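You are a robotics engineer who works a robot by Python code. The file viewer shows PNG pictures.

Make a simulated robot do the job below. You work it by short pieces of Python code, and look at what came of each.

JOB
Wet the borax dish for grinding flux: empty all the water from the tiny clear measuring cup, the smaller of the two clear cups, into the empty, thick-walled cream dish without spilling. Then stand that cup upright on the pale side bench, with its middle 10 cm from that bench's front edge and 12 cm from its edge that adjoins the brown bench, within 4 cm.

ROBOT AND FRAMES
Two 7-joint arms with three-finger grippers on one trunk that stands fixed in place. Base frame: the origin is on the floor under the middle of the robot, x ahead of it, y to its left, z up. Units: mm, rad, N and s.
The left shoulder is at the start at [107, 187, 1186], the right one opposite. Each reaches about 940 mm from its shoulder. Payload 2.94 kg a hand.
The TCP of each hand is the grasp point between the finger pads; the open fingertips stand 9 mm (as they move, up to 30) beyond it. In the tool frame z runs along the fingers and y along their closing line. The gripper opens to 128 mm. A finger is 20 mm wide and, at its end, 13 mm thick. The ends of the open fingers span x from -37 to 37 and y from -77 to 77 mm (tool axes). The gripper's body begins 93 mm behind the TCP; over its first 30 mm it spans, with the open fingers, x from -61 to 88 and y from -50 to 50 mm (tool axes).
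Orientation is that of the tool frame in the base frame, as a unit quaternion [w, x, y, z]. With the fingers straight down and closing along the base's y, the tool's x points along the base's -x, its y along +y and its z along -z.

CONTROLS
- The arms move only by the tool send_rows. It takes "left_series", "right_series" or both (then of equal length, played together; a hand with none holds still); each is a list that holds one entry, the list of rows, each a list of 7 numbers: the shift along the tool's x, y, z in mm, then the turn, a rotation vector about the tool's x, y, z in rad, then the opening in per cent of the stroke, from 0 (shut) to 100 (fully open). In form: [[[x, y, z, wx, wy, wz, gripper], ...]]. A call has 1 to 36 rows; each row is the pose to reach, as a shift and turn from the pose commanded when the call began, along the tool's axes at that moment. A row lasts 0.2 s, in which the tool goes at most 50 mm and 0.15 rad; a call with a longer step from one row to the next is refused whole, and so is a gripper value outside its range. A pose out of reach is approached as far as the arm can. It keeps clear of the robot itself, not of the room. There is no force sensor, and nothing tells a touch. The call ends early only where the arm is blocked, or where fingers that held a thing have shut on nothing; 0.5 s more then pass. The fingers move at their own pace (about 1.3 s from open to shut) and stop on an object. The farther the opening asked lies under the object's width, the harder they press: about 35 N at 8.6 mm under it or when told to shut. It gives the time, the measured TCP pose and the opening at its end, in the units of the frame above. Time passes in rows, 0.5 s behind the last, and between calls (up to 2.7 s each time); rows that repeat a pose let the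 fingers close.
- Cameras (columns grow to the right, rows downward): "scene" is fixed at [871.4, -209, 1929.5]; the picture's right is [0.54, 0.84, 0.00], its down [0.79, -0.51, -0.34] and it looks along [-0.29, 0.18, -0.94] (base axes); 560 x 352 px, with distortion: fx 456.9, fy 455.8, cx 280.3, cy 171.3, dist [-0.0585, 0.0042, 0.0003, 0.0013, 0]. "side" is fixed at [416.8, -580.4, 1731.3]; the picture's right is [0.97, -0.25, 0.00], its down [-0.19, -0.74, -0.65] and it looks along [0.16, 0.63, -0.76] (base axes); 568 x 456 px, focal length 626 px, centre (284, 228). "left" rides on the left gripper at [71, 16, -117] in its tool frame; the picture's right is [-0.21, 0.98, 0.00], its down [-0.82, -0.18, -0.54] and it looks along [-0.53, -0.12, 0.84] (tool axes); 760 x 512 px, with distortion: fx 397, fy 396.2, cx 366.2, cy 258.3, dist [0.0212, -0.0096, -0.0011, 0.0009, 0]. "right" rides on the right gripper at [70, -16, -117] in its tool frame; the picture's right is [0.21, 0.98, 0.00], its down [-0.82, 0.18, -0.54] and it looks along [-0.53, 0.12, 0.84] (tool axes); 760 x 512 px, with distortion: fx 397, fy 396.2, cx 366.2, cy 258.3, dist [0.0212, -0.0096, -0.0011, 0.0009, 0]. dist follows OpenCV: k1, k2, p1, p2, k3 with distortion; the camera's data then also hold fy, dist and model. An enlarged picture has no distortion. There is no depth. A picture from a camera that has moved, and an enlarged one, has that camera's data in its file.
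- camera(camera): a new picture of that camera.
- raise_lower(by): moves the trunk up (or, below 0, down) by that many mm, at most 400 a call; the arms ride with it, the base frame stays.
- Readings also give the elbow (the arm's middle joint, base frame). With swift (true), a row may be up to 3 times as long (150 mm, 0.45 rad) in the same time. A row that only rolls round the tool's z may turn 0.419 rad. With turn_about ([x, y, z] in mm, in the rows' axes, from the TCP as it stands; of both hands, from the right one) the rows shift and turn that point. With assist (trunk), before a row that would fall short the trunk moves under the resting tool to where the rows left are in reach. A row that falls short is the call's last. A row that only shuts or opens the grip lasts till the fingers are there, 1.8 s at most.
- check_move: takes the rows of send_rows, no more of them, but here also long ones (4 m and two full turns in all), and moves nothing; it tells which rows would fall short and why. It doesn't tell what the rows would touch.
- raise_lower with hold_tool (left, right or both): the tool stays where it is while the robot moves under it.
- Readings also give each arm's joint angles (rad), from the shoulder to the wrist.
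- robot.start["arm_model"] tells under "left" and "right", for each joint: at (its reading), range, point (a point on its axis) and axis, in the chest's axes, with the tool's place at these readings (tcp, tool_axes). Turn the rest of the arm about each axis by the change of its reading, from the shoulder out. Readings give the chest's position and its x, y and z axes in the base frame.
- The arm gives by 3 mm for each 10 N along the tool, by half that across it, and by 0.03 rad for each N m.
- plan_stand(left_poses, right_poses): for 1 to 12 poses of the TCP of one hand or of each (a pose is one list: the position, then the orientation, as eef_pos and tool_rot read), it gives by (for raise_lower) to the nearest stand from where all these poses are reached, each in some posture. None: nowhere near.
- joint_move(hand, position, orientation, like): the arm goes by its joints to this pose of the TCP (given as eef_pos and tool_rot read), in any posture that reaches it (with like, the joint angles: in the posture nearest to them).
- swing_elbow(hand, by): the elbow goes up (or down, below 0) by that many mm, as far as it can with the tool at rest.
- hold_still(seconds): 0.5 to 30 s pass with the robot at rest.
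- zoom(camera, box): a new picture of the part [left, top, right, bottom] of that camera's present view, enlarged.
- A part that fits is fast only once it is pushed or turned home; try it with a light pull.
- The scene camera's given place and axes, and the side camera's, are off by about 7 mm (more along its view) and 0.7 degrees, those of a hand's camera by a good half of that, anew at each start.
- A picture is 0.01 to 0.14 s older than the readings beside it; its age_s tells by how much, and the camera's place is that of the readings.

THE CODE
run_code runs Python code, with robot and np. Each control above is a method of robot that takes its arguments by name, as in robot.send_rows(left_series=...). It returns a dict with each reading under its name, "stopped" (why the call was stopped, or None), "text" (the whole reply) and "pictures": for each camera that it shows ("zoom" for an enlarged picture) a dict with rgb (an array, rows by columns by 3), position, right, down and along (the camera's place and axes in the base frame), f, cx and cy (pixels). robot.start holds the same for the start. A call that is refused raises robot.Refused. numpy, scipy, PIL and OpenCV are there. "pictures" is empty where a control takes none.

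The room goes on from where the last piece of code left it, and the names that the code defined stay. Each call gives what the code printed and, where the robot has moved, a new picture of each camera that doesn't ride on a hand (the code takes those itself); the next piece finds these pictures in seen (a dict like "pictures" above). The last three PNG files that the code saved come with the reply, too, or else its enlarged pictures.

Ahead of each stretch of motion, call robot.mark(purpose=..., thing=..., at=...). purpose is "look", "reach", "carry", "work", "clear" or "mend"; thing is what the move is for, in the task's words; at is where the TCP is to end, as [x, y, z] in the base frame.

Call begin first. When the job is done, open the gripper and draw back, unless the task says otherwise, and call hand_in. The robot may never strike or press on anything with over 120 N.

Request:
begin()

```text
The code runs in /workdir/runs/start0.
clock: 0.0
left_eef_pos: [560.1, 156.8, 1239.1]
left_tool_rot: [0.0, -0.001, 1.0, 0.0]
left_width: 127.9
left_joint angles: [2.581, 1.257, -1.454, 1.569, 2.068, -1.878, 0.937]
left_elbow: [348.9, 394.3, 1363.4]
right_eef_pos: [331.6, -246.1, 1267.5]
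right_tool_rot: [0.0, 0.0, 1.0, 0.0]
right_width: 128.1
right_joint angles: [0.778, 2.201, 0.569, 2.023, -0.637, 1.895, -2.196]
right_elbow: [135.6, -487.1, 1375.6]
trunk travel left (down, up): [-377.0, 171.0]
chest position: [59.6, 0.2, 1169.7]
chest axes: [[0.8619, 0.0002, -0.5071], [-0.0002, 1.0, 0.0], [0.5071, 0.0001, 0.8619]]
at 0 s; pictures: scene, side
```

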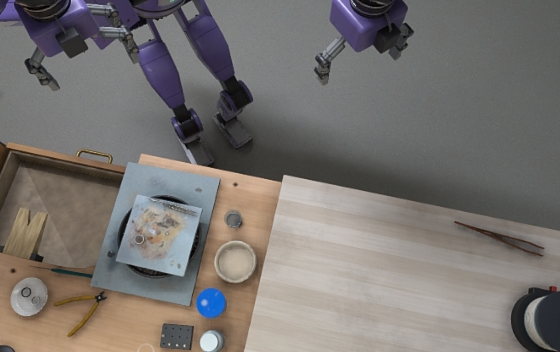

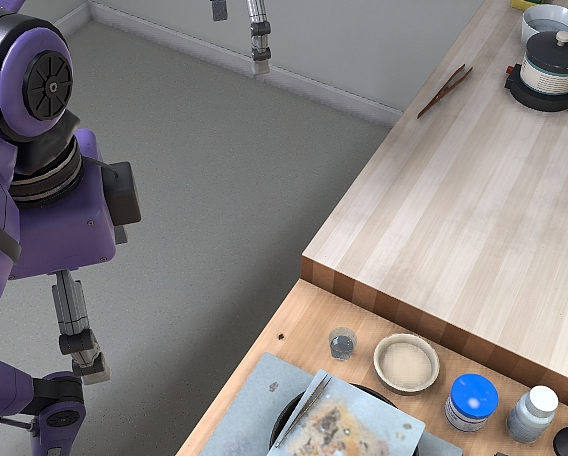

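```python
import numpy as np, json
from PIL import Image
s=robot.start
for k,v in s.items():
    if k not in('pictures',): print(k, v)
for k,p in s['pictures'].items():
    print(k,{a:b for a,b in p.items() if a!='rgb'})
z1=robot.zoom(camera='scene',box=[190,170,320,300])
z2=robot.zoom(camera='side',box=[290,290,450,410])
for z in (z1,z2):
    p=z['pictures']['zoom']; print({a:b for a,b in p.items() if a!='rgb'}, p['rgb'].shape)
```

```text
stopped None
text clock: 0.0
left_eef_pos: [560.1, 156.8, 1239.1]
left_tool_rot: [0.0, -0.001, 1.0, 0.0]
left_width: 127.9
left_joint angles: [2.581, 1.257, -1.454, 1.569, 2.068, -1.878, 0.937]
left_elbow: [348.9, 394.3, 1363.4]
right_eef_pos: [331.6, -246.1, 1267.5]
right_tool_rot: [0.0, 0.0, 1.0, 0.0]
right_width: 128.1
right_joint angles: [0.778, 2.201, 0.569, 2.023, -0.637, 1.895, -2.196]
right_elbow: [135.6, -487.1, 1375.6]
trunk travel left (down, up): [-377.0, 171.0]
chest position: [59.6, 0.2, 1169.7]
chest axes: [[0.8619, 0.0002, -0.5071], [-0.0002, 1.0, 0.0], [0.5071, 0.0001, 0.8619]]
clock 0.0
left_eef_pos [560.1, 156.8, 1239.1]
left_tool_rot [0.0, -0.001, 1.0, 0.0]
left_width 127.9
left_joint angles [2.581, 1.257, -1.454, 1.569, 2.068, -1.878, 0.937]
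left_elbow [348.9, 394.3, 1363.4]
right_eef_pos [331.6, -246.1, 1267.5]
right_tool_rot [0.0, 0.0, 1.0, 0.0]
right_width 128.1
right_joint angles [0.778, 2.201, 0.569, 2.023, -0.637, 1.895, -2.196]
right_elbow [135.6, -487.1, 1375.6]
trunk travel left (down, up) [-377.0, 171.0]
chest position [59.6, 0.2, 1169.7]
chest axes [[0.8619, 0.0002, -0.5071], [-0.0002, 1.0, 0.0], [0.5071, 0.0001, 0.8619]]
arm_model {'left': {'at': [2.58152, 1.25664, -1.45386, 1.56957, 2.06769, -1.87832, 0.93794], 'range': [[-1.15192, 2.96706], [-0.40143, 2.56563], [-2.56563, 2.56563], [0.03491, 2.51327], [-2.86234, 2.86234], [-2.00713, 2.00713], [-3.00197, 3.00197]], 'point': [[20.0, 125.6, 0.0], [31.5, 186.8, 38.1], [64.9, 256.3, 115.4], [153.3, 394.4, 312.9], [198.6, 331.8, 393.9], [274.7, 156.4, 519.0], [302.6, 156.4, 471.7]], 'axis': [[0.0, -0.9553, -0.2955], [-0.8472, -0.157, 0.5075], [-0.3062, -0.6364, -0.708], [0.8921, 0.0679, -0.4468], [-0.3327, 0.7676, -0.5478], [-0.694, -0.5926, -0.4088], [-0.5077, 0.0003, 0.8615]], 'slides': [False, False, False, False, False, False, False], 'tcp': [395.5, 156.4, 314.0], 'tool_axes': [[-0.8615, -0.0014, -0.5077], [-0.0011, 1.0, -0.0009], [0.5077, -0.0003, -0.8615]]}, 'right': {'at': [0.77929, 2.20121, 0.56915, 2.02196, -0.63722, 1.89455, -2.19597], 'range': [[-1.15192, 2.96706], [-0.40143, 2.56563], [-2.56563, 2.56563], [0.03491, 2.51327], [-2.86234, 2.86234], [-2.00713, 2.00713], [-3.00197, 3.00197]], 'point': [[20.0, -125.6, 0.0], [35.2, -196.8, 5.9], [10.3, -288.0, 60.5], [-40.3, -486.8, 214.8], [-9.4, -421.6, 300.5], [62.9, -246.0, 427.5], [90.8, -246.0, 380.1]], 'axis': [[0.0, -0.9553, 0.2955], [-0.7115, -0.2077, -0.6713], [-0.2279, -0.8355, 0.5], [-0.9434, 0.3166, 0.099], [0.3163, 0.7685, 0.5562], [-0.6987, 0.5853, -0.4114], [0.5077, 0.0005, -0.8615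]], 'slides': [False, False, False, False, False, False, False], 'tcp': [183.7, -245.9, 222.5], 'tool_axes': [[-0.8615, 0.0001, -0.5077], [-0.0002, 1.0, 0.0005], [0.5077, 0.0005, -0.8615]]}}
scene {'position': array([ 871.4, -209. , 1929.5]), 'right': array([0.5435, 0.8394, 0.    ]), 'down': array([ 0.7893, -0.5111, -0.3404]), 'along': array([-0.2857,  0.185 , -0.9403]), 'f': 456.9, 'cx': 280.3, 'cy': 171.3, 'fy': 455.8, 'dist': array([-0.0585,  0.0042,  0.0003,  0.0013,  0.    ]), 'model': 'radial', 'age_s': 0.024}
right {'position': array([ 262.2, -261.4, 1382.9]), 'right': array([-2.160e-01,  9.764e-01,  3.000e-04]), 'down': array([0.8208, 0.1814, 0.5417]), 'along': array([ 0.5288,  0.1173, -0.8406]), 'f': 397.0, 'cx': 366.2, 'cy': 258.3, 'fy': 396.2, 'dist': array([ 0.0212, -0.0096, -0.0011,  0.0009,  0.    ]), 'model': 'radial', 'age_s': 0.046}
left {'position': array([ 489.5,  171.7, 1355.3]), 'right': array([2.126e-01, 9.771e-01, 3.000e-04]), 'down': array([ 0.8221, -0.179 ,  0.5405]), 'along': array([ 0.5283, -0.1148, -0.8413]), 'f': 397.0, 'cx': 366.2, 'cy': 258.3, 'fy': 396.2, 'dist': array([ 0.0212, -0.0096, -0.0011,  0.0009,  0.    ]), 'model': 'radial', 'age_s': 0.02}
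side {'position': array([ 416.8, -580.4, 1731.3]), 'right': array([ 0.9689, -0.2474,  0.    ]), 'down': array([-0.1882, -0.737 , -0.6491]), 'along': array([ 0.1606,  0.6289, -0.7607]), 'f': 626.4, 'cx': 284.0, 'cy': 228.0, 'age_s': 0.026}
{'position': array([ 871.4, -209. , 1929.5]), 'right': array([0.5435, 0.8394, 0.    ]), 'down': array([ 0.7893, -0.5111, -0.3404]), 'along': array([-0.2857,  0.185 , -0.9403]), 'f': 1218.9, 'cx': 348.2, 'cy': 3.3, 'age_s': 0.024} (350, 560, 3)
{'position': array([ 416.8, -580.4, 1731.3]), 'right': array([ 0.9689, -0.2474,  0.    ]), 'down': array([-0.1882, -0.737 , -0.6491]), 'along': array([ 0.1606,  0.6289, -0.7607]), 'f': 2223.8, 'cx': -21.3, 'cy': -205.1, 'age_s': 0.026} (456, 568, 3)
at 0 s; pictures: 002_zoom.png, 003_zoom.png
```

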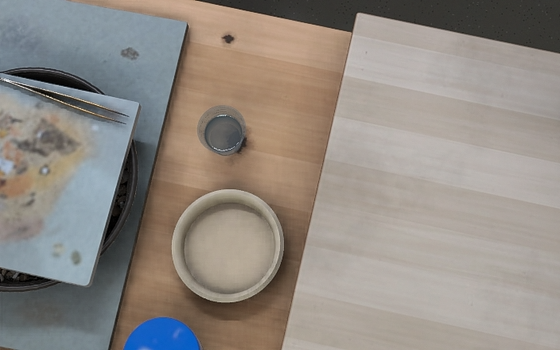

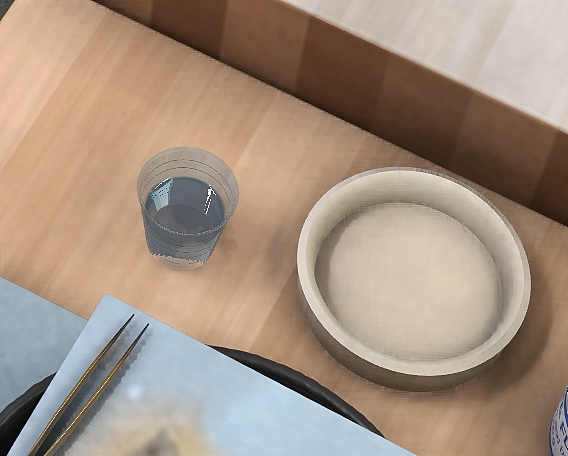

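```python
for c in ('left','right'):
    Image.fromarray(s['pictures'][c]['rgb']).save(f'{c}0.png')
Image.fromarray(s['pictures']['scene']['rgb']).resize((1680,1056),Image.LANCZOS).save('scene0.png')
```

```text
at 0 s; pictures: left0.png, right0.png, scene0.png
```

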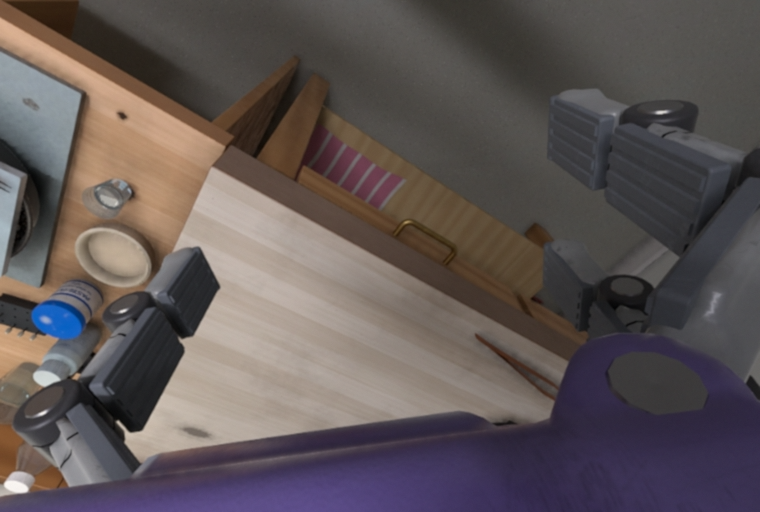

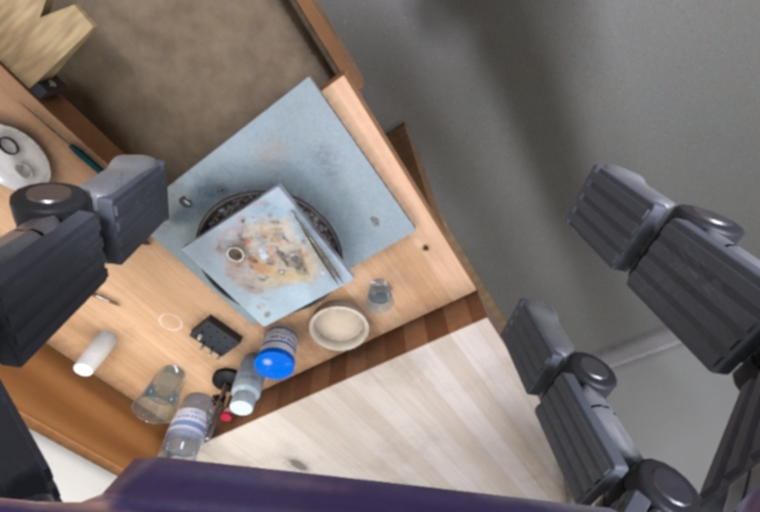

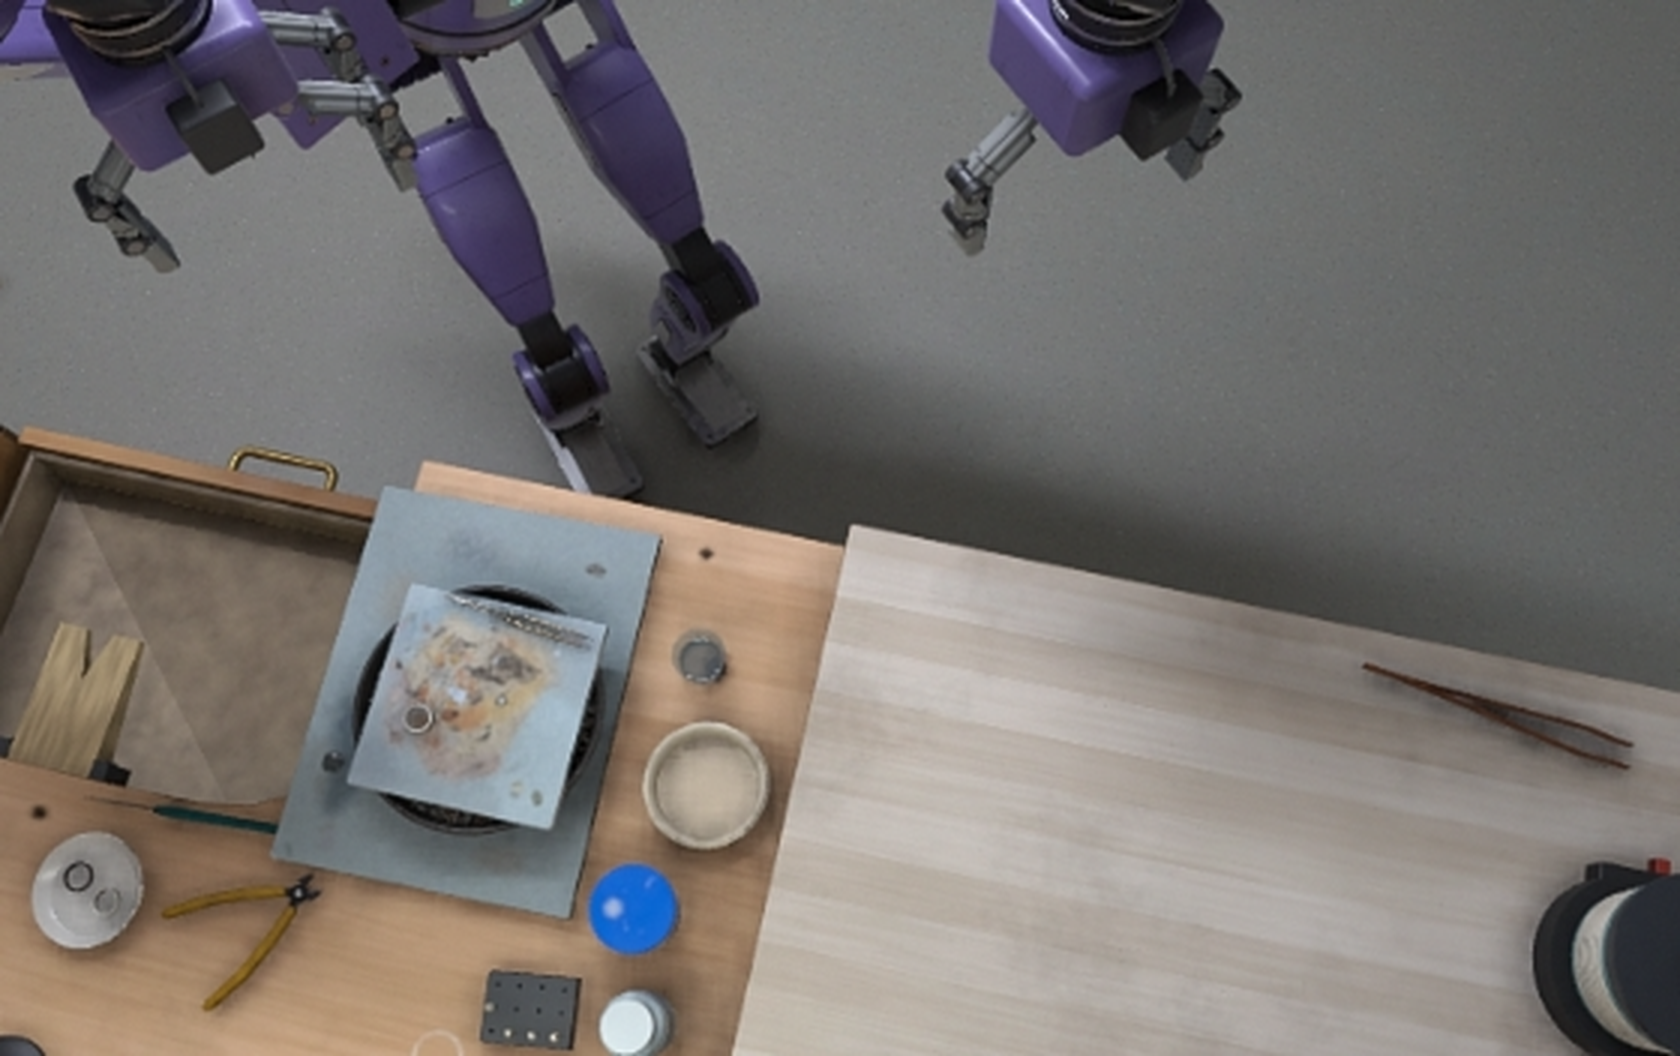

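```python
import cv2
from scipy.spatial.transform import Rotation as Rot
def ray(p,u,v):
    fx=p['f']; fy=p.get('fy',fx)
    if 'dist' in p and p['dist'] is not None:
        K=np.array([[fx,0,p['cx']],[0,fy,p['cy']],[0,0,1]])
        x,y=cv2.undistortPoints(np.array([[[u,v]]],float),K,np.array(p['dist']))[0,0]
    else:
        x=(u-p['cx'])/fx; y=(v-p['cy'])/fy
    d=np.array(p['along'])+x*np.array(p['right'])+y*np.array(p['down'])
    return np.array(p['position'],float), d/np.linalg.norm(d)
def proj(p,X):
    X=np.atleast_2d(X)-np.array(p['position'])
    c=np.stack([X@p['right'],X@p['down'],X@p['along']],1)
    fx=p['f']; fy=p.get('fy',fx)
    K=np.array([[fx,0,p['cx']],[0,fy,p['cy']],[0,0,1]])
    d=np.array(p['dist']) if 'dist' in p and p['dist'] is not None else np.zeros(5)
    return cv2.projectPoints(c,np.zeros(3),np.zeros(3),K,d)[0][:,0]
def tri(rs):
    A=np.zeros((3,3));b=np.zeros(3)
    for o,d in rs:
        M=np.eye(3)-np.outer(d,d);A+=M;b+=M@o
    X=np.linalg.solve(A,b)
    return X,[round(float(np.linalg.norm(np.cross(X-o,d))),1) for o,d in rs]
def onz(p,u,v,z):
    o,d=ray(p,u,v);return o+d*(z-o[2])/d[2]
Z={}
def zm(name,cam,box):
    r=robot.zoom(camera=cam,box=box); p=r['pictures']['zoom']; Z[name]=p
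    Image.fromarray(p['rgb']).save(name+'.png'); return p
zm('zr','right',[290,200,500,370]); zm('zl','left',[40,90,270,300]);zm('zs','side',[260,230,460,410])
for k in Z: print(k,{a:b for a,b in Z[k].items() if a!='rgb'},Z[k]['rgb'].shape)
Z['zc']=z1['pictures']['zoom'];Z['zs2']=z2['pictures']['zoom']
```

```text
zr {'position': array([ 262.2, -261.4, 1382.9]), 'right': array([-2.160e-01,  9.764e-01,  3.000e-04]), 'down': array([0.8208, 0.1814, 0.5417]), 'along': array([ 0.5288,  0.1173, -0.8406]), 'f': 1192.4, 'cx': 294.1, 'cy': 175.1, 'age_s': 0.046} (511, 760, 3)
zl {'position': array([ 489.5,  171.7, 1355.3]), 'right': array([2.126e-01, 9.771e-01, 3.000e-04]), 'down': array([ 0.8221, -0.179 ,  0.5405]), 'along': array([ 0.5283, -0.1148, -0.8413]), 'f': 968.3, 'cx': 891.5, 'cy': 409.0, 'age_s': 0.02} (511, 760, 3)
zs {'position': array([ 416.8, -580.4, 1731.3]), 'right': array([ 0.9689, -0.2474,  0.    ]), 'down': array([-0.1882, -0.737 , -0.6491]), 'along': array([ 0.1606,  0.6289, -0.7607]), 'f': 1586.9, 'cx': 91.5, 'cy': -5.1, 'age_s': 0.026} (456, 568, 3)
at 0 s; pictures: zr.png, zl.png, zs.png
```

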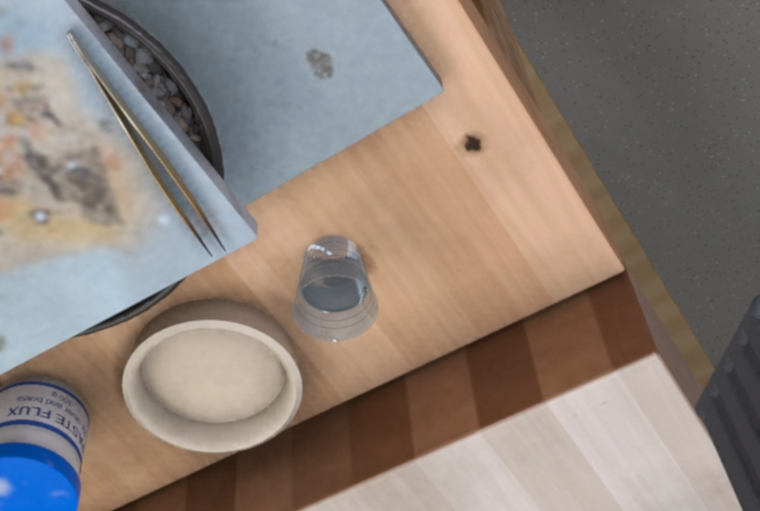

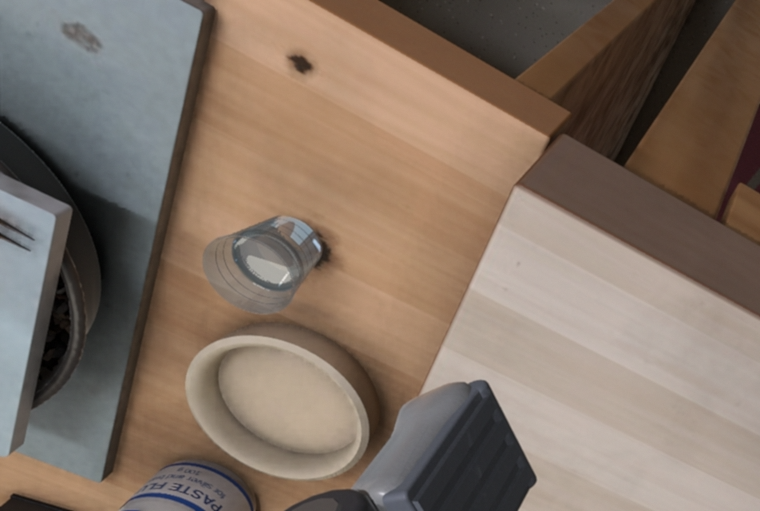

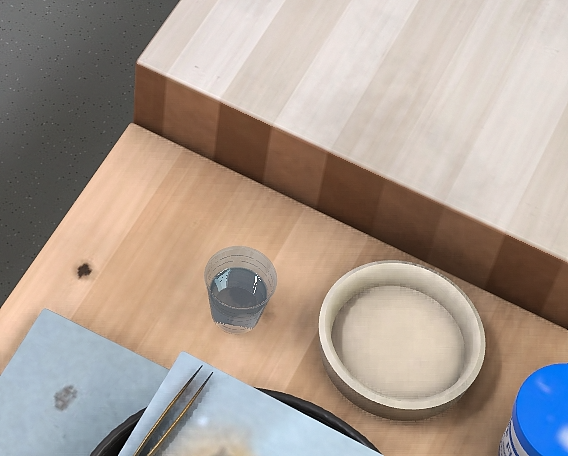

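```python
F={
'knot':dict(zr=(473,143),zl=(301,64),zs=(84,271),zc=(228,39)),
'palecorner':dict(zr=(656,353),zl=(517,185),zs=(137,63),zc=(357,13)),
'stain':dict(zr=(319,63),zl=(81,37),zs=(65,398),zc=(130,53)),
'matcorner':dict(zr=(442,90),zl=(205,10),zs=(45,308),zc=(187,22)),
'boardcorner':dict(zr=(254,239),zl=(54,214),zs=(183,351),zc=(138,102)),
'browncorner':dict(zr=(624,270),zl=(551,137),zs=(131,124)),
'dish':dict(zr=(212,386),zl=(278,407),zs=(402,333),zc=(228,246)),
'cuprim':dict(zr=(336,308),zl=(247,272),zs=(241,276),zc=(221,129)),
'tw1':dict(zr=(225,251),zl=(34,240),zs=(202,365),zc=(128,117)),
'tw2':dict(zr=(212,256),zl=(31,251),zs=(214,372),zc=(125,123)),
'speck':dict(zr=(604,403),zl=(519,264),zs=(194,63)),
}
for k,o in F.items():
    X,e=tri([ray(Z[c],*uv) for c,uv in o.items()]);print(k,X.round(1),e)
from scipy.optimize import least_squares
cams=['zr','zl','zs','zc']; sig={'zr':.55,'zl':.55,'zs':1,'zc':1}
def adj(p,d):
    R=Rot.from_rotvec(d[3:]).as_matrix();q=dict(p);q['position']=p['position']+d[:3]
    for a in('right','down','along'):q[a]=R@p[a]
    return q
names=list(F)
X0=np.array([tri([ray(Z[c],*uv) for c,uv in F[k].items()])[0] for k in names])
def res(x):
    D=x[:24].reshape(4,6);X=x[24:].reshape(-1,3);r=[]
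    for i,c in enumerate(cams):
        q=adj(Z[c],D[i])
        r+=list(D[i,:3]/(4.5*sig[c]))+list(D[i,3:]/(np.radians(.45)*sig[c]))
        for j,k in enumerate(names):
            if c in F[k]: r+=list((proj(q,X[j])[0]-F[k][c])/1.2)
    return np.array(r)
sol=least_squares(res,np.r_[np.zeros(24),X0.ravel()],x_scale='jac')
D=sol.x[:24].reshape(4,6);X=sol.x[24:].reshape(-1,3)
np.set_printoptions(suppress=True,precision=4)
print(D,sol.cost)
for k,x in zip(names,X):print(k,x.round(1))
```

```text
knot [ 532.1 -112.1  904.5] [5.4, 3.9, 5.9, 3.2]
palecorner [590.5 -13.3 963.3] [4.9, 3.4, 6.3, 4.3]
stain [ 500.6 -193.   915. ] [5.9, 3.8, 5.3, 2.4]
matcorner [ 502.5 -135.7  913.5] [5.8, 3.8, 6.1, 3.2]
boardcorner [ 560.8 -208.2  968.6] [5.3, 3.4, 5.7, 3.2]
browncorner [588.6 -13.7 902.9] [5.9, 2.3, 5.2]
dish [ 690.9 -206.4  923.8] [5.1, 1.9, 6.7, 2.4]
cuprim [ 609.5 -160.9  945.7] [4.9, 2.2, 6.4, 3.3]
tw1 [ 568.  -220.4  972. ] [4.8, 3.4, 5.7, 3.4]
tw2 [ 572.  -225.3  972.1] [5.0, 3.6, 5.6, 3.8]
speck [624.3 -24.  965.6] [7.1, 1.7, 6.5]
[[ 2.1079  0.7159 -2.173  -0.0014 -0.0007 -0.0041]
 [-2.911   0.0838  2.9162 -0.0021  0.0017  0.0038]
 [-0.3687 -2.1468 -5.5034 -0.0077  0.0042 -0.0087]
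 [ 3.0234 -0.4968  3.0466 -0.0025 -0.003  -0.0004]] 23.86903046188446
knot [ 533.5 -116.7  898.2]
palecorner [593.1 -16.8 955.8]
stain [ 501.5 -198.3  910. ]
matcorner [ 503.7 -140.5  907.6]
boardcorner [ 562.3 -213.6  963.7]
browncorner [590.1 -18.8 895.9]
dish [ 693.2 -212.2  917.7]
cuprim [ 611.2 -166.1  940.1]
tw1 [ 569.3 -225.6  967.3]
tw2 [ 573.6 -230.6  967.1]
speck [626.5 -29.6 958.6]
at 0 s; pictures: none, as the robot has not moved
```

```python
A={c:adj(Z[c],D[i]) for i,c in enumerate(cams)}
A['scene']=adj(s['pictures']['scene'],D[3]);A['side']=adj(s['pictures']['side'],D[2]);A['right']=adj(s['pictures']['right'],D[0]);A['left']=adj(s['pictures']['left'],D[1]);A['zs2']=adj(Z['zs2'],D[2])
zb,zp=898,957
print('front edge',[onz(A['scene'],u/3,v/3,zp).round(1) for u,v in[(851,523),(1679,692)]],[onz(A['side'],u,v,zp).round(1) for u,v in[(302,254),(485,0)]])
print('side edge',[onz(A['scene'],u/3,v/3,zp).round(1) for u,v in[(851,523),(732,1055)]],[onz(A['zs'],u,v,zp).round(1) for u,v in[(137,63),(567,260)]])
def ortho(p,z,x0,x1,y0,y1,sc=2):
    xs=np.arange(x1,x0,-1/sc);ys=np.arange(y1,y0,-1/sc)
    XX,YY=np.meshgrid(xs,ys,indexing='ij')
    uv=proj(p,np.stack([XX.ravel(),YY.ravel(),np.full(XX.size,z)],1)).reshape(*XX.shape,2).astype(np.float32)
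    im=cv2.remap(p['rgb'],uv[...,0],uv[...,1],cv2.INTER_CUBIC).copy()
    for x in range(int(np.ceil(x0/50)*50),x1,50):
        r=int((x1-x)*sc);cv2.line(im,(0,r),(im.shape[1],r),(255,255,0),1);cv2.putText(im,str(x),(0,r-2),0,.45,(255,0,0),1)
    for y in range(int(np.ceil(y0/50)*50),y1,50):
        c=int((y1-y)*sc);cv2.line(im,(c,0),(c,im.shape[0]),(255,255,0),1);cv2.putText(im,str(y),(c+2,12),0,.45,(255,0,0),1)
    return im
Image.fromarray(ortho(A['scene'],930,350,900,-450,150,1.6)).save('o.png')
zm('cs','side',[315,315,371,371]);zm('cr','right',[350,265,410,325])
```

```text
front edge [array([591.7, -17.8, 957. ]), array([1034.3,  421.8,  957. ])] [array([593.3, -16.7, 957. ]), array([1202.4,  584.5,  957. ])]
side edge [array([591.7, -17.8, 957. ]), array([ 864.5, -290.5,  957. ])] [array([592.8, -18.4, 957. ]), array([ 785.4, -212. ,  957. ])]
at 0 s; pictures: o.png, cs.png, cr.png
```

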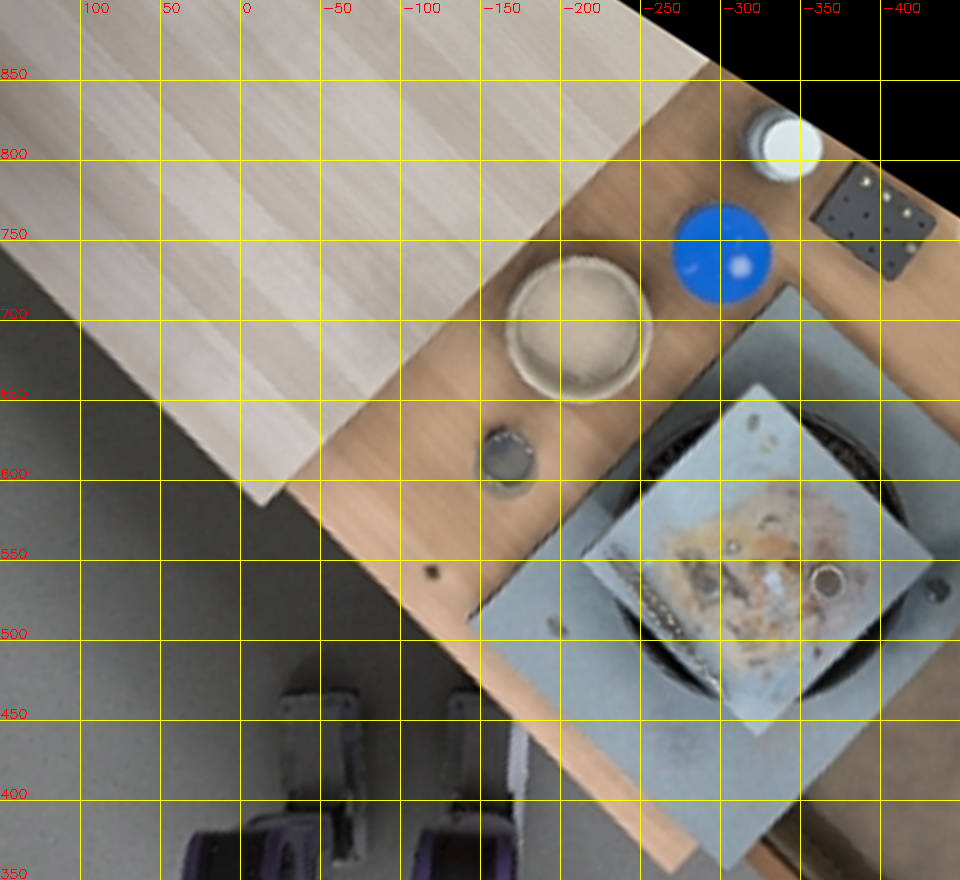

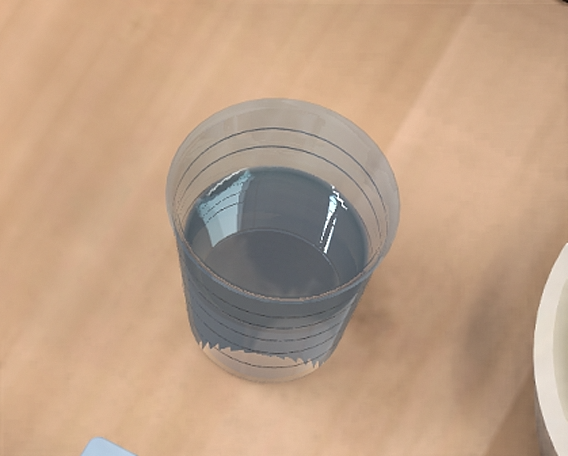

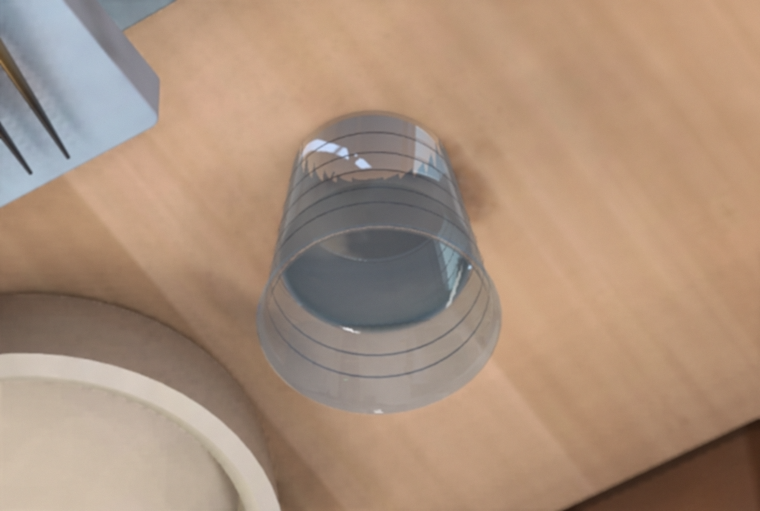

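```python
A['cs']=adj(Z['cs'],D[2]);A['cr']=adj(Z['cr'],D[0])
def circ(P):
    P=np.array(P)[:,:2];M=np.c_[2*P,np.ones(len(P))];a=np.linalg.lstsq(M,(P**2).sum(1),rcond=None)[0]
    return a[:2].round(1),round(float(np.sqrt(a[2]+a[0]**2+a[1]**2)),1)
obs={
'rim':{'cs':[(166,190),(282,98),(399,205),(285,301),(200,126),(365,130),(362,277),(200,265)],'cr':[(257,320),(379,227),(501,318),(379,413),(300,390),(460,388),(300,250),(460,249)]},
'base':{'cs':[(205,352),(232,375),(270,382),(300,377),(323,362)],'cr':[(301,145),(325,120),(372,109),(415,120),(438,140)]},
'water':{'cs':[(181,235),(215,183),(275,166),(335,186),(368,240)],'cr':[(284,272),(320,317),(375,331),(430,318),(471,272)]},
'dishrim':{'zs2':[(297,262),(408,167),(531,280),(420,377),(340,350),(500,345),(330,195),(490,200)],'zr':[(122,383),(205,320),(302,390),(220,452)]},
'dishin':{'zs2':[(306,262),(408,172),(523,275),(420,364)],'zr':[(134,383),(205,329),(294,390)]},
'dishfloor':{'zs2':[(315,275),(410,202),(504,290),(345,222),(475,228)],'zr':[(141,370),(215,424),(283,378),(165,410),(260,413)]},
}
for k,o in obs.items():
    for z in {'rim':(936,940,944),'base':(894,898,902),'water':(918,922,926),'dishrim':(914,918,922),'dishin':(918,),'dishfloor':(898,902,906)}[k]:
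        print(k,z,[(c,circ([onz(A[c],u,v,z) for u,v in P])) for c,P in o.items()])
for nm,o in {'bluelid':{'scene':(211,303),'side':(475,395),'right':(275,365),'left':(57,319)},'whitecap':{'scene':(210,341),'side':(544,398),'right':(241,408),'left':(44,377)}}.items():
    print(nm,tri([ray(A[c],*uv) for c,uv in o.items()]))
```

```text
rim 936 [('cs', (array([ 612.6, -164.5]), 20.3)), ('cr', (array([ 614.9, -165. ]), 20.3))]
rim 940 [('cs', (array([ 611.6, -166.6]), 20.2)), ('cr', (array([ 611.8, -165.9]), 20.2))]
rim 944 [('cs', (array([ 610.6, -168.7]), 20.1)), ('cr', (array([ 608.6, -166.7]), 20.0))]
base 894 [('cs', (array([ 612.3, -164.5]), 13.7)), ('cr', (array([ 614.7, -165.6]), 13.8))]
base 898 [('cs', (array([ 611.3, -166.5]), 13.6)), ('cr', (array([ 611.8, -166.4]), 13.7))]
base 902 [('cs', (array([ 610.4, -168.5]), 13.6)), ('cr', (array([ 609. , -167.1]), 13.6))]
water 918 [('cs', (array([ 612.5, -164.4]), 16.8)), ('cr', (array([ 615.1, -164.7]), 16.6))]
water 922 [('cs', (array([ 611.5, -166.4]), 16.8)), ('cr', (array([ 612.1, -165.6]), 16.5))]
water 926 [('cs', (array([ 610.6, -168.5]), 16.7)), ('cr', (array([ 609.1, -166.4]), 16.4))]
dishrim 914 [('zs2', (array([ 694.5, -210.7]), 46.8)), ('zr', (array([ 698.6, -211.2]), 47.0))]
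dishrim 918 [('zs2', (array([ 693.1, -212.5]), 46.6)), ('zr', (array([ 694.9, -211.6]), 46.6))]
dishrim 922 [('zs2', (array([ 691.8, -214.3]), 46.3)), ('zr', (array([ 691.2, -212. ]), 46.2))]
dishin 918 [('zs2', (array([ 694.3, -211. ]), 43.1)), ('zr', (array([ 695.9, -210.4]), 41.8))]
dishfloor 898 [('zs2', (array([ 696.7, -209.7]), 38.5)), ('zr', (array([ 702.1, -211.4]), 38.4))]
dishfloor 902 [('zs2', (array([ 695.3, -211.5]), 38.3)), ('zr', (array([ 698.5, -211.8]), 38.1))]
dishfloor 906 [('zs2', (array([ 694. , -213.3]), 38.1)), ('zr', (array([ 694.9, -212.2]), 37.8))]
bluelid (array([ 746.4725, -298.9187,  960.5961]), [1.3, 1.2, 1.3, 1.9])
whitecap (array([ 811.7126, -336.513 ,  995.46  ]), [3.9, 2.1, 1.1, 2.7])
at 0 s; pictures: none, as the robot has not moved
```

```python
zm('g1','scene',[0,0,160,100]);zm('g2','scene',[290,0,450,100]);zm('g3','side',[0,130,250,400])
```

```text
at 0 s; pictures: g1.png, g2.png, g3.png
```

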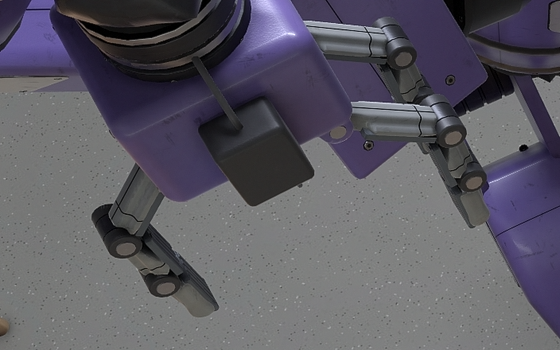

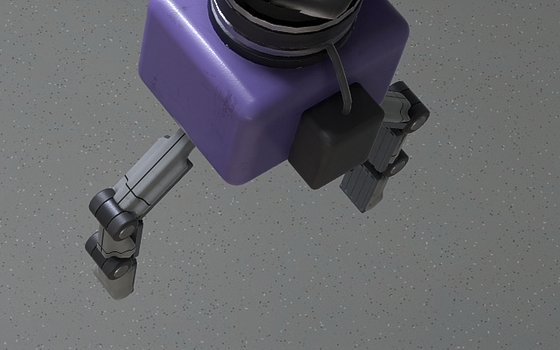

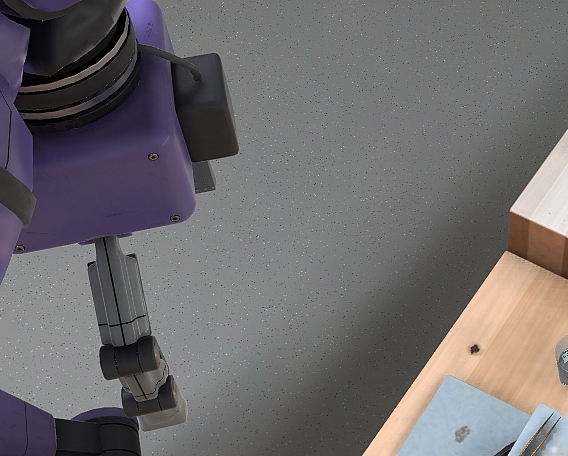

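```python
zm('f1','right',[470,140,760,420]);zm('f2','left',[490,70,760,350]);zm('f3','right',[0,120,250,370])
```

```text
at 0 s; pictures: f1.png, f2.png, f3.png
```

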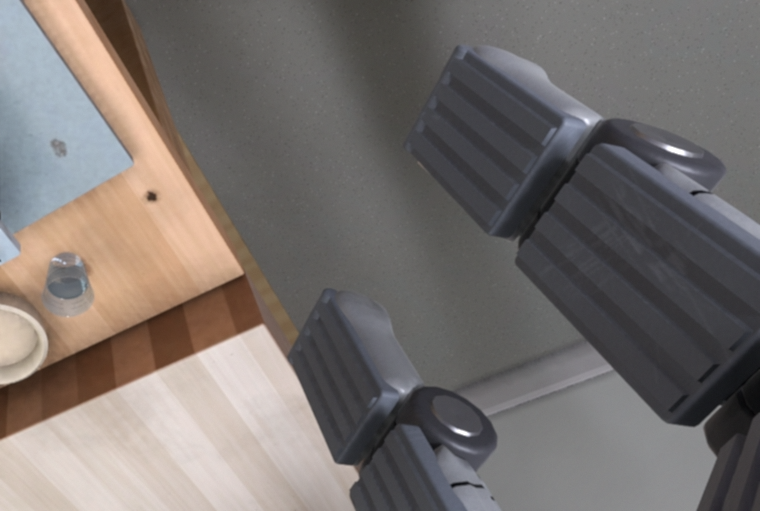

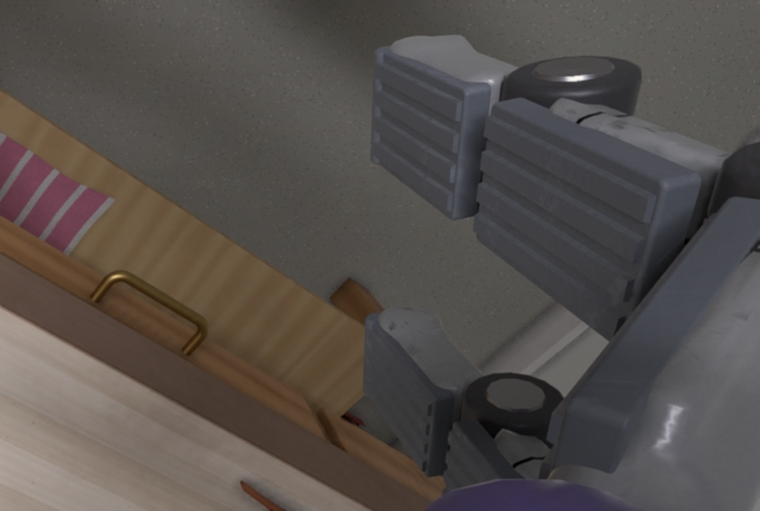

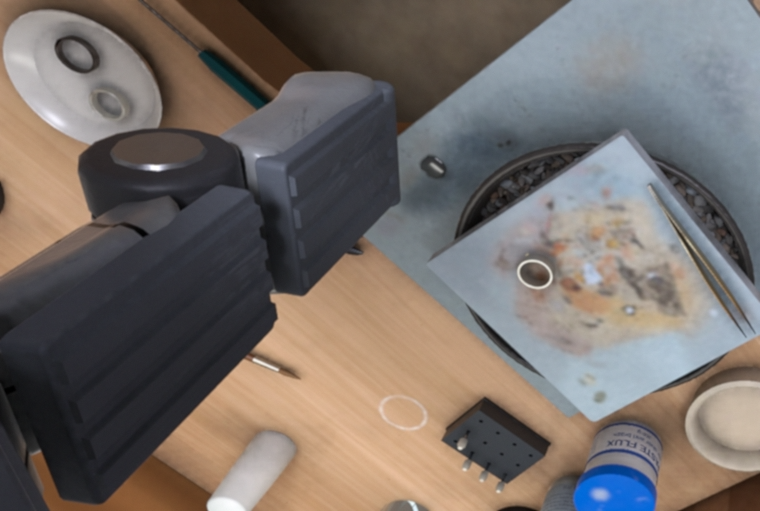

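```python
def Rq(q): return Rot.from_quat([q[1],q[2],q[3],q[0]]).as_matrix()
def qR(R):
    q=Rot.from_matrix(R).as_quat();return [float(q[3]),float(q[0]),float(q[1]),float(q[2])]
def totool(p,pos,q):
    R=Rq(q);o=dict(p);o['position']=R.T@(p['position']-np.array(pos))
    for a in('right','down','along'):o[a]=R.T@p[a]
    return o
T1=totool(Z['f1'],s['right_eef_pos'],s['right_tool_rot']);T2=totool(Z['f2'],s['left_eef_pos'],s['left_tool_rot']);T3=totool(Z['f3'],s['right_eef_pos'],s['right_tool_rot'])
T4=totool(Z['zl'],s['left_eef_pos'],s['left_tool_rot'])
print(T1['position'],T2['position'])
def ony(p,u,v,y):
    o,d=ray(p,u,v);return (o+d*(y-o[1])/d[1]).round(1)
for n,a,b in[('A tip +x',(458,46),(377,50)),('A tip -x',(404,146),(371,163)),('A root +x',(563,118),(466,88)),('A root -x',(492,235),(451,216)),('B tip +x',(326,290),(367,316)),('B tip -x',(288,357),(364,392)),('B root+x',(386,390),(440,396)),('B root-x',(338,462),(426,473)),('A mid tip+x',(598,146),(492,108)),('A mid tip-x',(517,262),(475,238)),('A mid root-x',(672,421),(611,337))]:
    print(n,tri([ray(T1,*a),ray(T2,*b)]),ony(T1,*a,64),ony(T2,*b,64))
for n,a,b in[('T tip+x',(392,86),(486,381)),('T tip-x',(400,201),(537,481))]:
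    print(n,tri([ray(T3,*a),ray(T4,*b)]),ony(T3,*a,-64),ony(T4,*b,-64))
print(ony(T3,288,162,-64),ony(T3,304,294,-64))
```

```text
[  69.4  -15.3 -115.4] [  70.5701   15.0412 -116.2   ]
A tip +x (array([43.3303, 55.3362, -9.2345]), [2.6, 2.6]) [42.7 64.   5.7] [35. 64. 11.]
A tip -x (array([26.7055, 54.905 , -9.8119]), [2.0, 2.0]) [23.  64.   5.4] [14.9 64.  12.3]
A root +x (array([ 44.4342,  54.4   , -36.3136]), [2.1, 2.1]) [ 43.  64. -24.] [ 36.   64.  -18.7]
A root -x (array([ 28.7251,  54.2311, -36.8639]), [0.9, 0.9]) [ 23.9  64.  -25.2] [ 17.4  64.  -17.8]
B tip +x (array([-4.7977, 56.8658, -6.0662]), [0.5, 0.5]) [-11.7  64.    5.1] [-18.1  64.   12.3]
B tip -x (array([-23.2192,  57.2196,  -4.9237]), [0.0, 0.0]) [-31.8  64.    5.4] [-38.3  64.   12.9]
B root+x (array([ -3.7741,  57.7828, -31.9137]), [0.1, 0.1]) [-10.1  64.  -24.9] [-14.5  64.  -19.6]
B root-x (array([-19.7704,  56.7764, -32.4822]), [1.2, 1.2]) [-29.7  64.  -25. ] [-34.3  64.  -17.2]
A mid tip+x (array([ 44.8417,  52.7686, -44.8126]), [2.0, 2.0]) [ 42.7  64.  -31.8] [ 35.2  64.  -25.4]
A mid tip-x (array([ 29.0617,  53.695 , -43.4358]), [0.9, 0.9]) [ 23.9  64.  -32. ] [ 17.1  64.  -24.8]
A mid root-x (array([ 32.708 ,  50.349 , -70.6254]), [0.5, 0.5]) [ 24.6  64.  -61.7] [ 18.7  64.  -52.6]
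T tip+x (array([-10.5271, -89.3891,  56.2005]), [2.1, 2.1]) [ 18.4 -64.   -2.6] [  7.5 -64.   14.2]
T tip-x (array([-36.768 , -88.2546,  54.1602]), [1.0, 1.0]) [ -0.8 -64.   -2. ] [-12.3 -64.   13.9]
[ 19.2 -64.  -30.4] [  0.9 -64.  -30.7]
at 0 s; pictures: none, as the robot has not moved
```

```python
Rr=Rq(s['right_tool_rot']);Rl=Rq(s['left_tool_rot']);pr=np.array(s['right_eef_pos']);pl=np.array(s['left_eef_pos'])
known=[(0,'f1',(458,46),(36.7,64,9)),(0,'f1',(404,146),(17.3,64,9)),(0,'f1',(326,290),(-17.3,64,9)),(0,'f1',(288,357),(-36.7,64,9)),(0,'f3',(392,86),(9.7,-64,9)),(0,'f3',(400,201),(-9.7,-64,9)),
(1,'f2',(377,50),(36.7,64,9)),(1,'f2',(371,163),(17.3,64,9)),(1,'f2',(367,316),(-17.3,64,9)),(1,'f2',(364,392),(-36.7,64,9)),(1,'zl',(486,381),(9.7,-64,9)),(1,'zl',(537,481),(-9.7,-64,9))]
def res(x):
    D=x[:24].reshape(4,6);N=x[24:30].reshape(2,3);X=x[30:].reshape(-1,3);r=list(N.ravel()/0.8)
    for i,c in enumerate(cams):
        q=adj(Z[c],D[i]);p=Z[c]
        r+=[D[i,:3]@p['right']/(4.5*sig[c]),D[i,:3]@p['down']/(4.5*sig[c]),D[i,:3]@p['along']/(11*sig[c])]+list(D[i,3:]/(np.radians(.5)*sig[c]))
        for j,k in enumerate(names):
            if c in F[k]: r+=list((proj(q,X[j])[0]-F[k][c])/(2.5 if 'corner' in k else 1.2))
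    for i,c,uv,P in known:
        W=(pr+Rr@P) if i==0 else (pl+Rl@P)
        r+=list((proj(adj(Z[c],D[i]),W+N[i])[0]-uv)/4)
    return np.array(r)
sol=least_squares(res,np.r_[np.zeros(30),X0.ravel()],x_scale='jac')
D=sol.x[:24].reshape(4,6);X=sol.x[30:].reshape(-1,3)
print(D,sol.cost,sol.x[24:30]);print(sol.fun[-24:].round(1))
for k,x in zip(names,X):print(k,x.round(1))
ci={'zr':0,'cr':0,'f1':0,'f3':0,'zl':1,'f2':1,'zs':2,'zs2':2,'cs':2,'g3':2,'zc':3,'g1':3,'g2':3}
A={c:adj(Z[c],D[i]) for c,i in ci.items()}
for c,i in(('right',0),('left',1),('side',2),('scene',3)):A[c]=adj(s['pictures'][c],D[i])
for k,o in obs.items():
    def f(x): return np.array([np.linalg.norm(onz(A[c],u,v,x[2])[:2]-x[:2])-x[3] for c,P in o.items() for u,v in P])
    print(k,least_squares(f,[611,-166,920,20] if 'dish' not in k else [693,-212,920,45]).x.round(1))
# hand body points (right hand) from scene + side
for n,a,b in[('box bottom outer -y',(250,205),(238,153)),('box top outer -y',(216,147),(222,55)),('body corner',(172,200),(194,218))]:
    W,e=tri([ray(A['g1'],*a),ray(A['g3'],*b)]);print(n,(Rr.T@(W-pr)).round(0),e)
```

```text
[[  6.0081   1.8459  -6.4009   0.0013  -0.0029  -0.0035]
 [ -2.3519  -0.8682   4.0709   0.0022  -0.0012   0.0037]
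 [  1.5061   5.211  -11.95    -0.0092   0.0036  -0.0111]
 [  1.0887   0.5554  -2.1373  -0.0018  -0.0043  -0.0008]] 16.76973838409928 [-0.179  -0.1401  0.2494 -0.0514  0.2082 -0.165 ]
[ 0.1 -0.2 -0.1 -0.  -0.5  0.3 -0.1  0.3  0.4  0.1  0.1 -0.3 -0.4  0.
  0.2 -0.7 -0.   0.8  0.2  0.2  0.   0.3 -0.1 -0.4]
knot [ 535.5 -115.4  899.2]
palecorner [594.9 -16.3 956.3]
stain [ 503.6 -196.4  911.2]
matcorner [ 505.8 -139.   908.7]
boardcorner [ 563.8 -211.7  964.7]
browncorner [592.3 -18.  896.3]
dish [ 694.  -210.2  918.8]
cuprim [ 612.5 -164.5  941.1]
tw1 [ 570.8 -223.5  968.4]
tw2 [ 575.  -228.5  968.1]
speck [628.2 -29.  958.9]
rim [ 613.1 -164.7  940.8   20. ]
base [ 612.7 -165.1  900.6   13.8]
water [ 613.1 -164.4  923.6   16.3]
dishrim [ 693.3 -210.9  921.    46. ]
dishin [ 694.7 -209.2  920.8   41.9]
dishfloor [ 694.7 -210.6  908.    37.3]
box bottom outer -y [ -62.  -15. -104.] [0.4, 0.4]
box top outer -y [ -68.   -9. -153.] [3.9, 3.9]
body corner [ -40.  -42. -101.] [0.2, 0.2]
at 0 s; pictures: none, as the robot has not moved
```

```python
from scipy.spatial.transform import Slerp
up=np.array([0,0,1.]);rad=np.radians
def az(a):return np.array([np.cos(rad(a)),np.sin(rad(a)),0])
def rv(v):return Rot.from_rotvec(v).as_matrix()
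def Rgrasp(psi,al,be):
    x0=az(psi);z0=-up;y0=np.cross(z0,x0);R0=np.c_[x0,y0,z0]
    l=up-np.tan(rad(al))*y0-np.tan(rad(be))*x0;l/=np.linalg.norm(l)
    k=np.cross(up,l);return rv(k/np.linalg.norm(k)*np.arccos(l[2]))@R0
Rg=Rgrasp(130,8.6,8)
cup=np.array([613,-164.8,941.]);dish=np.array([693.7,-210.5,921.5])
rim_t=np.array([0,4.8,12.])
Pg=cup-Rg@rim_t
Cn=np.array([594.5,-16.5,957.5]);U=az(44.8);Wd=az(-45.2)
place=Cn+120*U+100*Wd
cmd=[pl.copy(),Rl.copy()]
def mkrows(poses,base=None):
    P0,R0=base or cmd
    return [[*map(float,R0.T@(P-P0)),*map(float,Rot.from_matrix(R0.T@R).as_rotvec()),float(g/128*100)] for P,R,g in poses]
d=az(142);kax=np.cross(up,d)
lip_t=rim_t+Rg.T@(20*d)
def pourpose(phi,lip):
    R=rv(kax*rad(phi))@Rg;return np.array(lip)-R@lip_t,R
L=dish-10*d
seq=[(Pg+60*up,Rg,46),(Pg,Rg,46),(Pg+45*up,Rg,28)]
for phi,z in[(25,975),(45,960),(65,957),(82,960),(95,980),(105,1000),(60,1010)]:
    seq.append((*pourpose(phi,[L[0],L[1],z]),28))
for yaw in(0,-30):
    Rp=rv(up*rad(yaw))@Rg;Pp=place+41*up-Rp@rim_t
    r=robot.check_move(left_series=[mkrows(seq+[(Pp+30*up,Rp,28),(Pp,Rp,28),(Pp+90*up,Rp,60)])])
    print(yaw,Pp,r['text'])
print(Pg,qR(Rg))
TL=totool(A['f2'],pl,s['left_tool_rot'])
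def onx(p,u,v,x):
    o,d_=ray(p,u,v);return (o+d_*(x-o[0])/d_[0]).round(1)
TR=totool(A['f1'],pr,s['right_tool_rot'])
print('knuckle',tri([ray(TL,572,70),ray(TR,668,142)]),tri([ray(TL,514,394),ray(TR,458,413)]),onx(TL,641,70,38),onx(TL,503,80,38))
```

```text
0 [ 746.144    -8.322  1009.5412] left hand would fall short: row 5, 10, 11 (row 5: the arm would meet the robot's body; short by 2.0 mm and 0.052 rad; another posture of the arm reaches the last pose; with assist the robot looks for a place from which the rows are in reach)
-30 [ 743.9651   -5.6118 1009.5412] left hand would fall short: row 5, 10 (row 5: the arm would meet the robot's body; short by 2.0 mm and 0.052 rad; another posture of the arm reaches the last pose; with assist the robot looks for a place from which the rows are in reach)
[ 609.0321 -170.221   952.0412] [-0.0312354941592892, 0.42043040677786747, 0.9016159169277856, 0.09670240588367036]
knuckle (array([ 38.2167,  75.893 , -24.0505]), [0.1, 0.1]) (array([-14.4354,  75.6553, -23.8819]), [0.2, 0.2]) [ 38.   81.4 -28.2] [ 38.   68.8 -21.6]
at 0 s; pictures: scene, side
```

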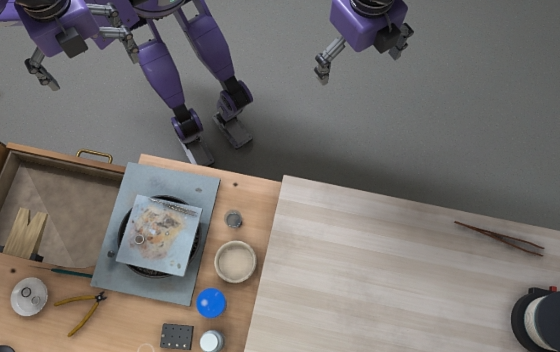

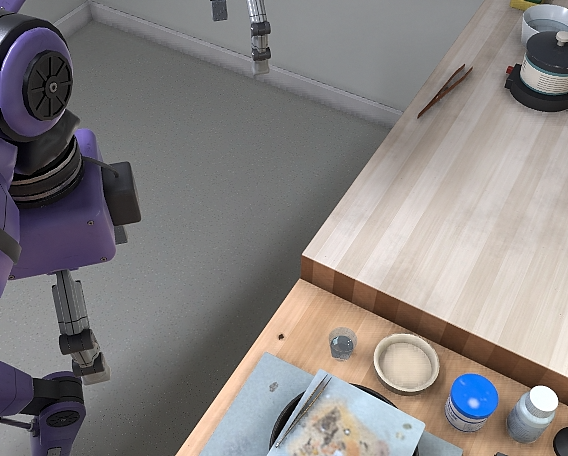

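```python
def plan(psi_g,psi_p,psi_pl,al=8.6,be=8,roll=12):
    Rg=Rgrasp(psi_g,al,be);Pg=cup-Rg@rim_t
    R1=Rgrasp(psi_p,al,be);d=az(psi_p+roll);k=np.cross(up,d);lt=rim_t+R1.T@(20*d);L=dish-10*d
    seq=[(Pg+60*up,Rg,46),(Pg,Rg,46),(Pg+45*up,Rg,28)]
    for phi,z in[(25,975),(35,968),(45,960),(55,958),(65,957),(75,958),(82,960),(95,980),(105,1000),(80,1005),(60,1010),(30,1020)]:
        R=rv(k*rad(phi))@R1;seq.append((np.array([L[0],L[1],z])-R@lt,R,28))
    Rp=Rgrasp(psi_pl,al,be);Pp=place+41*up-Rp@rim_t
    return seq+[(Pp+30*up,Rp,28),(Pp,Rp,28),(Pp+80*up,Rp,60)]
for a in[(130,130,100),(130,120,100),(120,110,100),(130,140,100),(150,130,100),(100,125,100)]:
    print(a,robot.check_move(left_series=[mkrows(plan(*a))])['text'])
for a in[(130,130,130),(150,140,140),(180,150,150),(180,180,180)]:
    print('R',a,robot.check_move(right_series=[mkrows(plan(*a),(pr,Rr))])['text'])
sq=plan(130,130,100)
print(robot.plan_stand(left_poses=[[*map(float,P),*qR(R)] for P,R,g in [sq[i] for i in(0,1,3,5,7,9,11,13,15,16)]])['text'])
```

```text
(130, 130, 100) left hand would fall short: row 10 (row 10: the arm would meet the robot's body; short by 3.0 mm and 0.122 rad; another posture of the arm reaches the last pose; with assist the robot looks for a place from which the rows are in reach)
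(130, 120, 100) left hand would fall short: row 9, 10, 11, 14, 15 (row 9: the arm would meet the robot's body; short by 4.0 mm and 0.175 rad; another posture of the arm reaches the last pose; with assist the robot looks for a place from which the rows are in reach)
(120, 110, 100) left hand would fall short: row 8, 9, 10, 11, 12, 13, 14 (row 8: the arm would meet the robot's body; short by 5.0 mm and 0.192 rad; another posture of the arm reaches the last pose; with assist the robot looks for a place from which the rows are in reach)
(130, 140, 100) every row is in reach
(150, 130, 100) left hand would fall short: row 9, 14 (row 9: the arm would meet the robot's body; short by 2.0 mm and 0.087 rad; another posture of the arm reaches the last pose; with assist the robot looks for a place from which the rows are in reach)
(100, 125, 100) left hand would fall short: row 8, 14 (row 8: the arm would meet the robot's body; short by 2.0 mm and 0.087 rad; another posture of the arm reaches the last pose; with assist the robot looks for a place from which the rows are in reach)
R (130, 130, 130) right hand would fall short: row 9, 10, 11, 12, 13, 16, 17, 18 (row 9: joint 1, 2 at its end (1 is at the shoulder); short by 5.0 mm and 0.209 rad; no clear posture reaches the last pose from here; with assist the robot looks for a place from which the rows are in reach)
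R (150, 140, 140) right hand would fall short: row 10, 11, 12, 13, 16, 17, 18 (row 10: joint 2, 5 at its end (1 is at the shoulder); short by 2.0 mm and 0.105 rad; no clear posture reaches the last pose from here; with assist the robot looks for a place from which the rows are in reach)
R (180, 150, 150) right hand would fall short: row 1, 2, 3, 4, 9, 10, 11, 12, 13, 16, 17, 18 (row 1: joint 2 at its end (1 is at the shoulder); short by 13.0 mm and 0.017 rad; no clear posture reaches the last pose from here; with assist the robot looks for a place from which the rows are in reach)
R (180, 180, 180) right hand would fall short: row 1, 2, 3, 4, 9, 10, 11, 12, 13, 14, 16, 17, 18 (row 1: joint 2 at its end (1 is at the shoulder); short by 13.0 mm and 0.017 rad; no clear posture reaches the last pose from here; with assist the robot looks for a place from which the rows are in reach)
by: 0.0
at 0 s; pictures: scene, side
```

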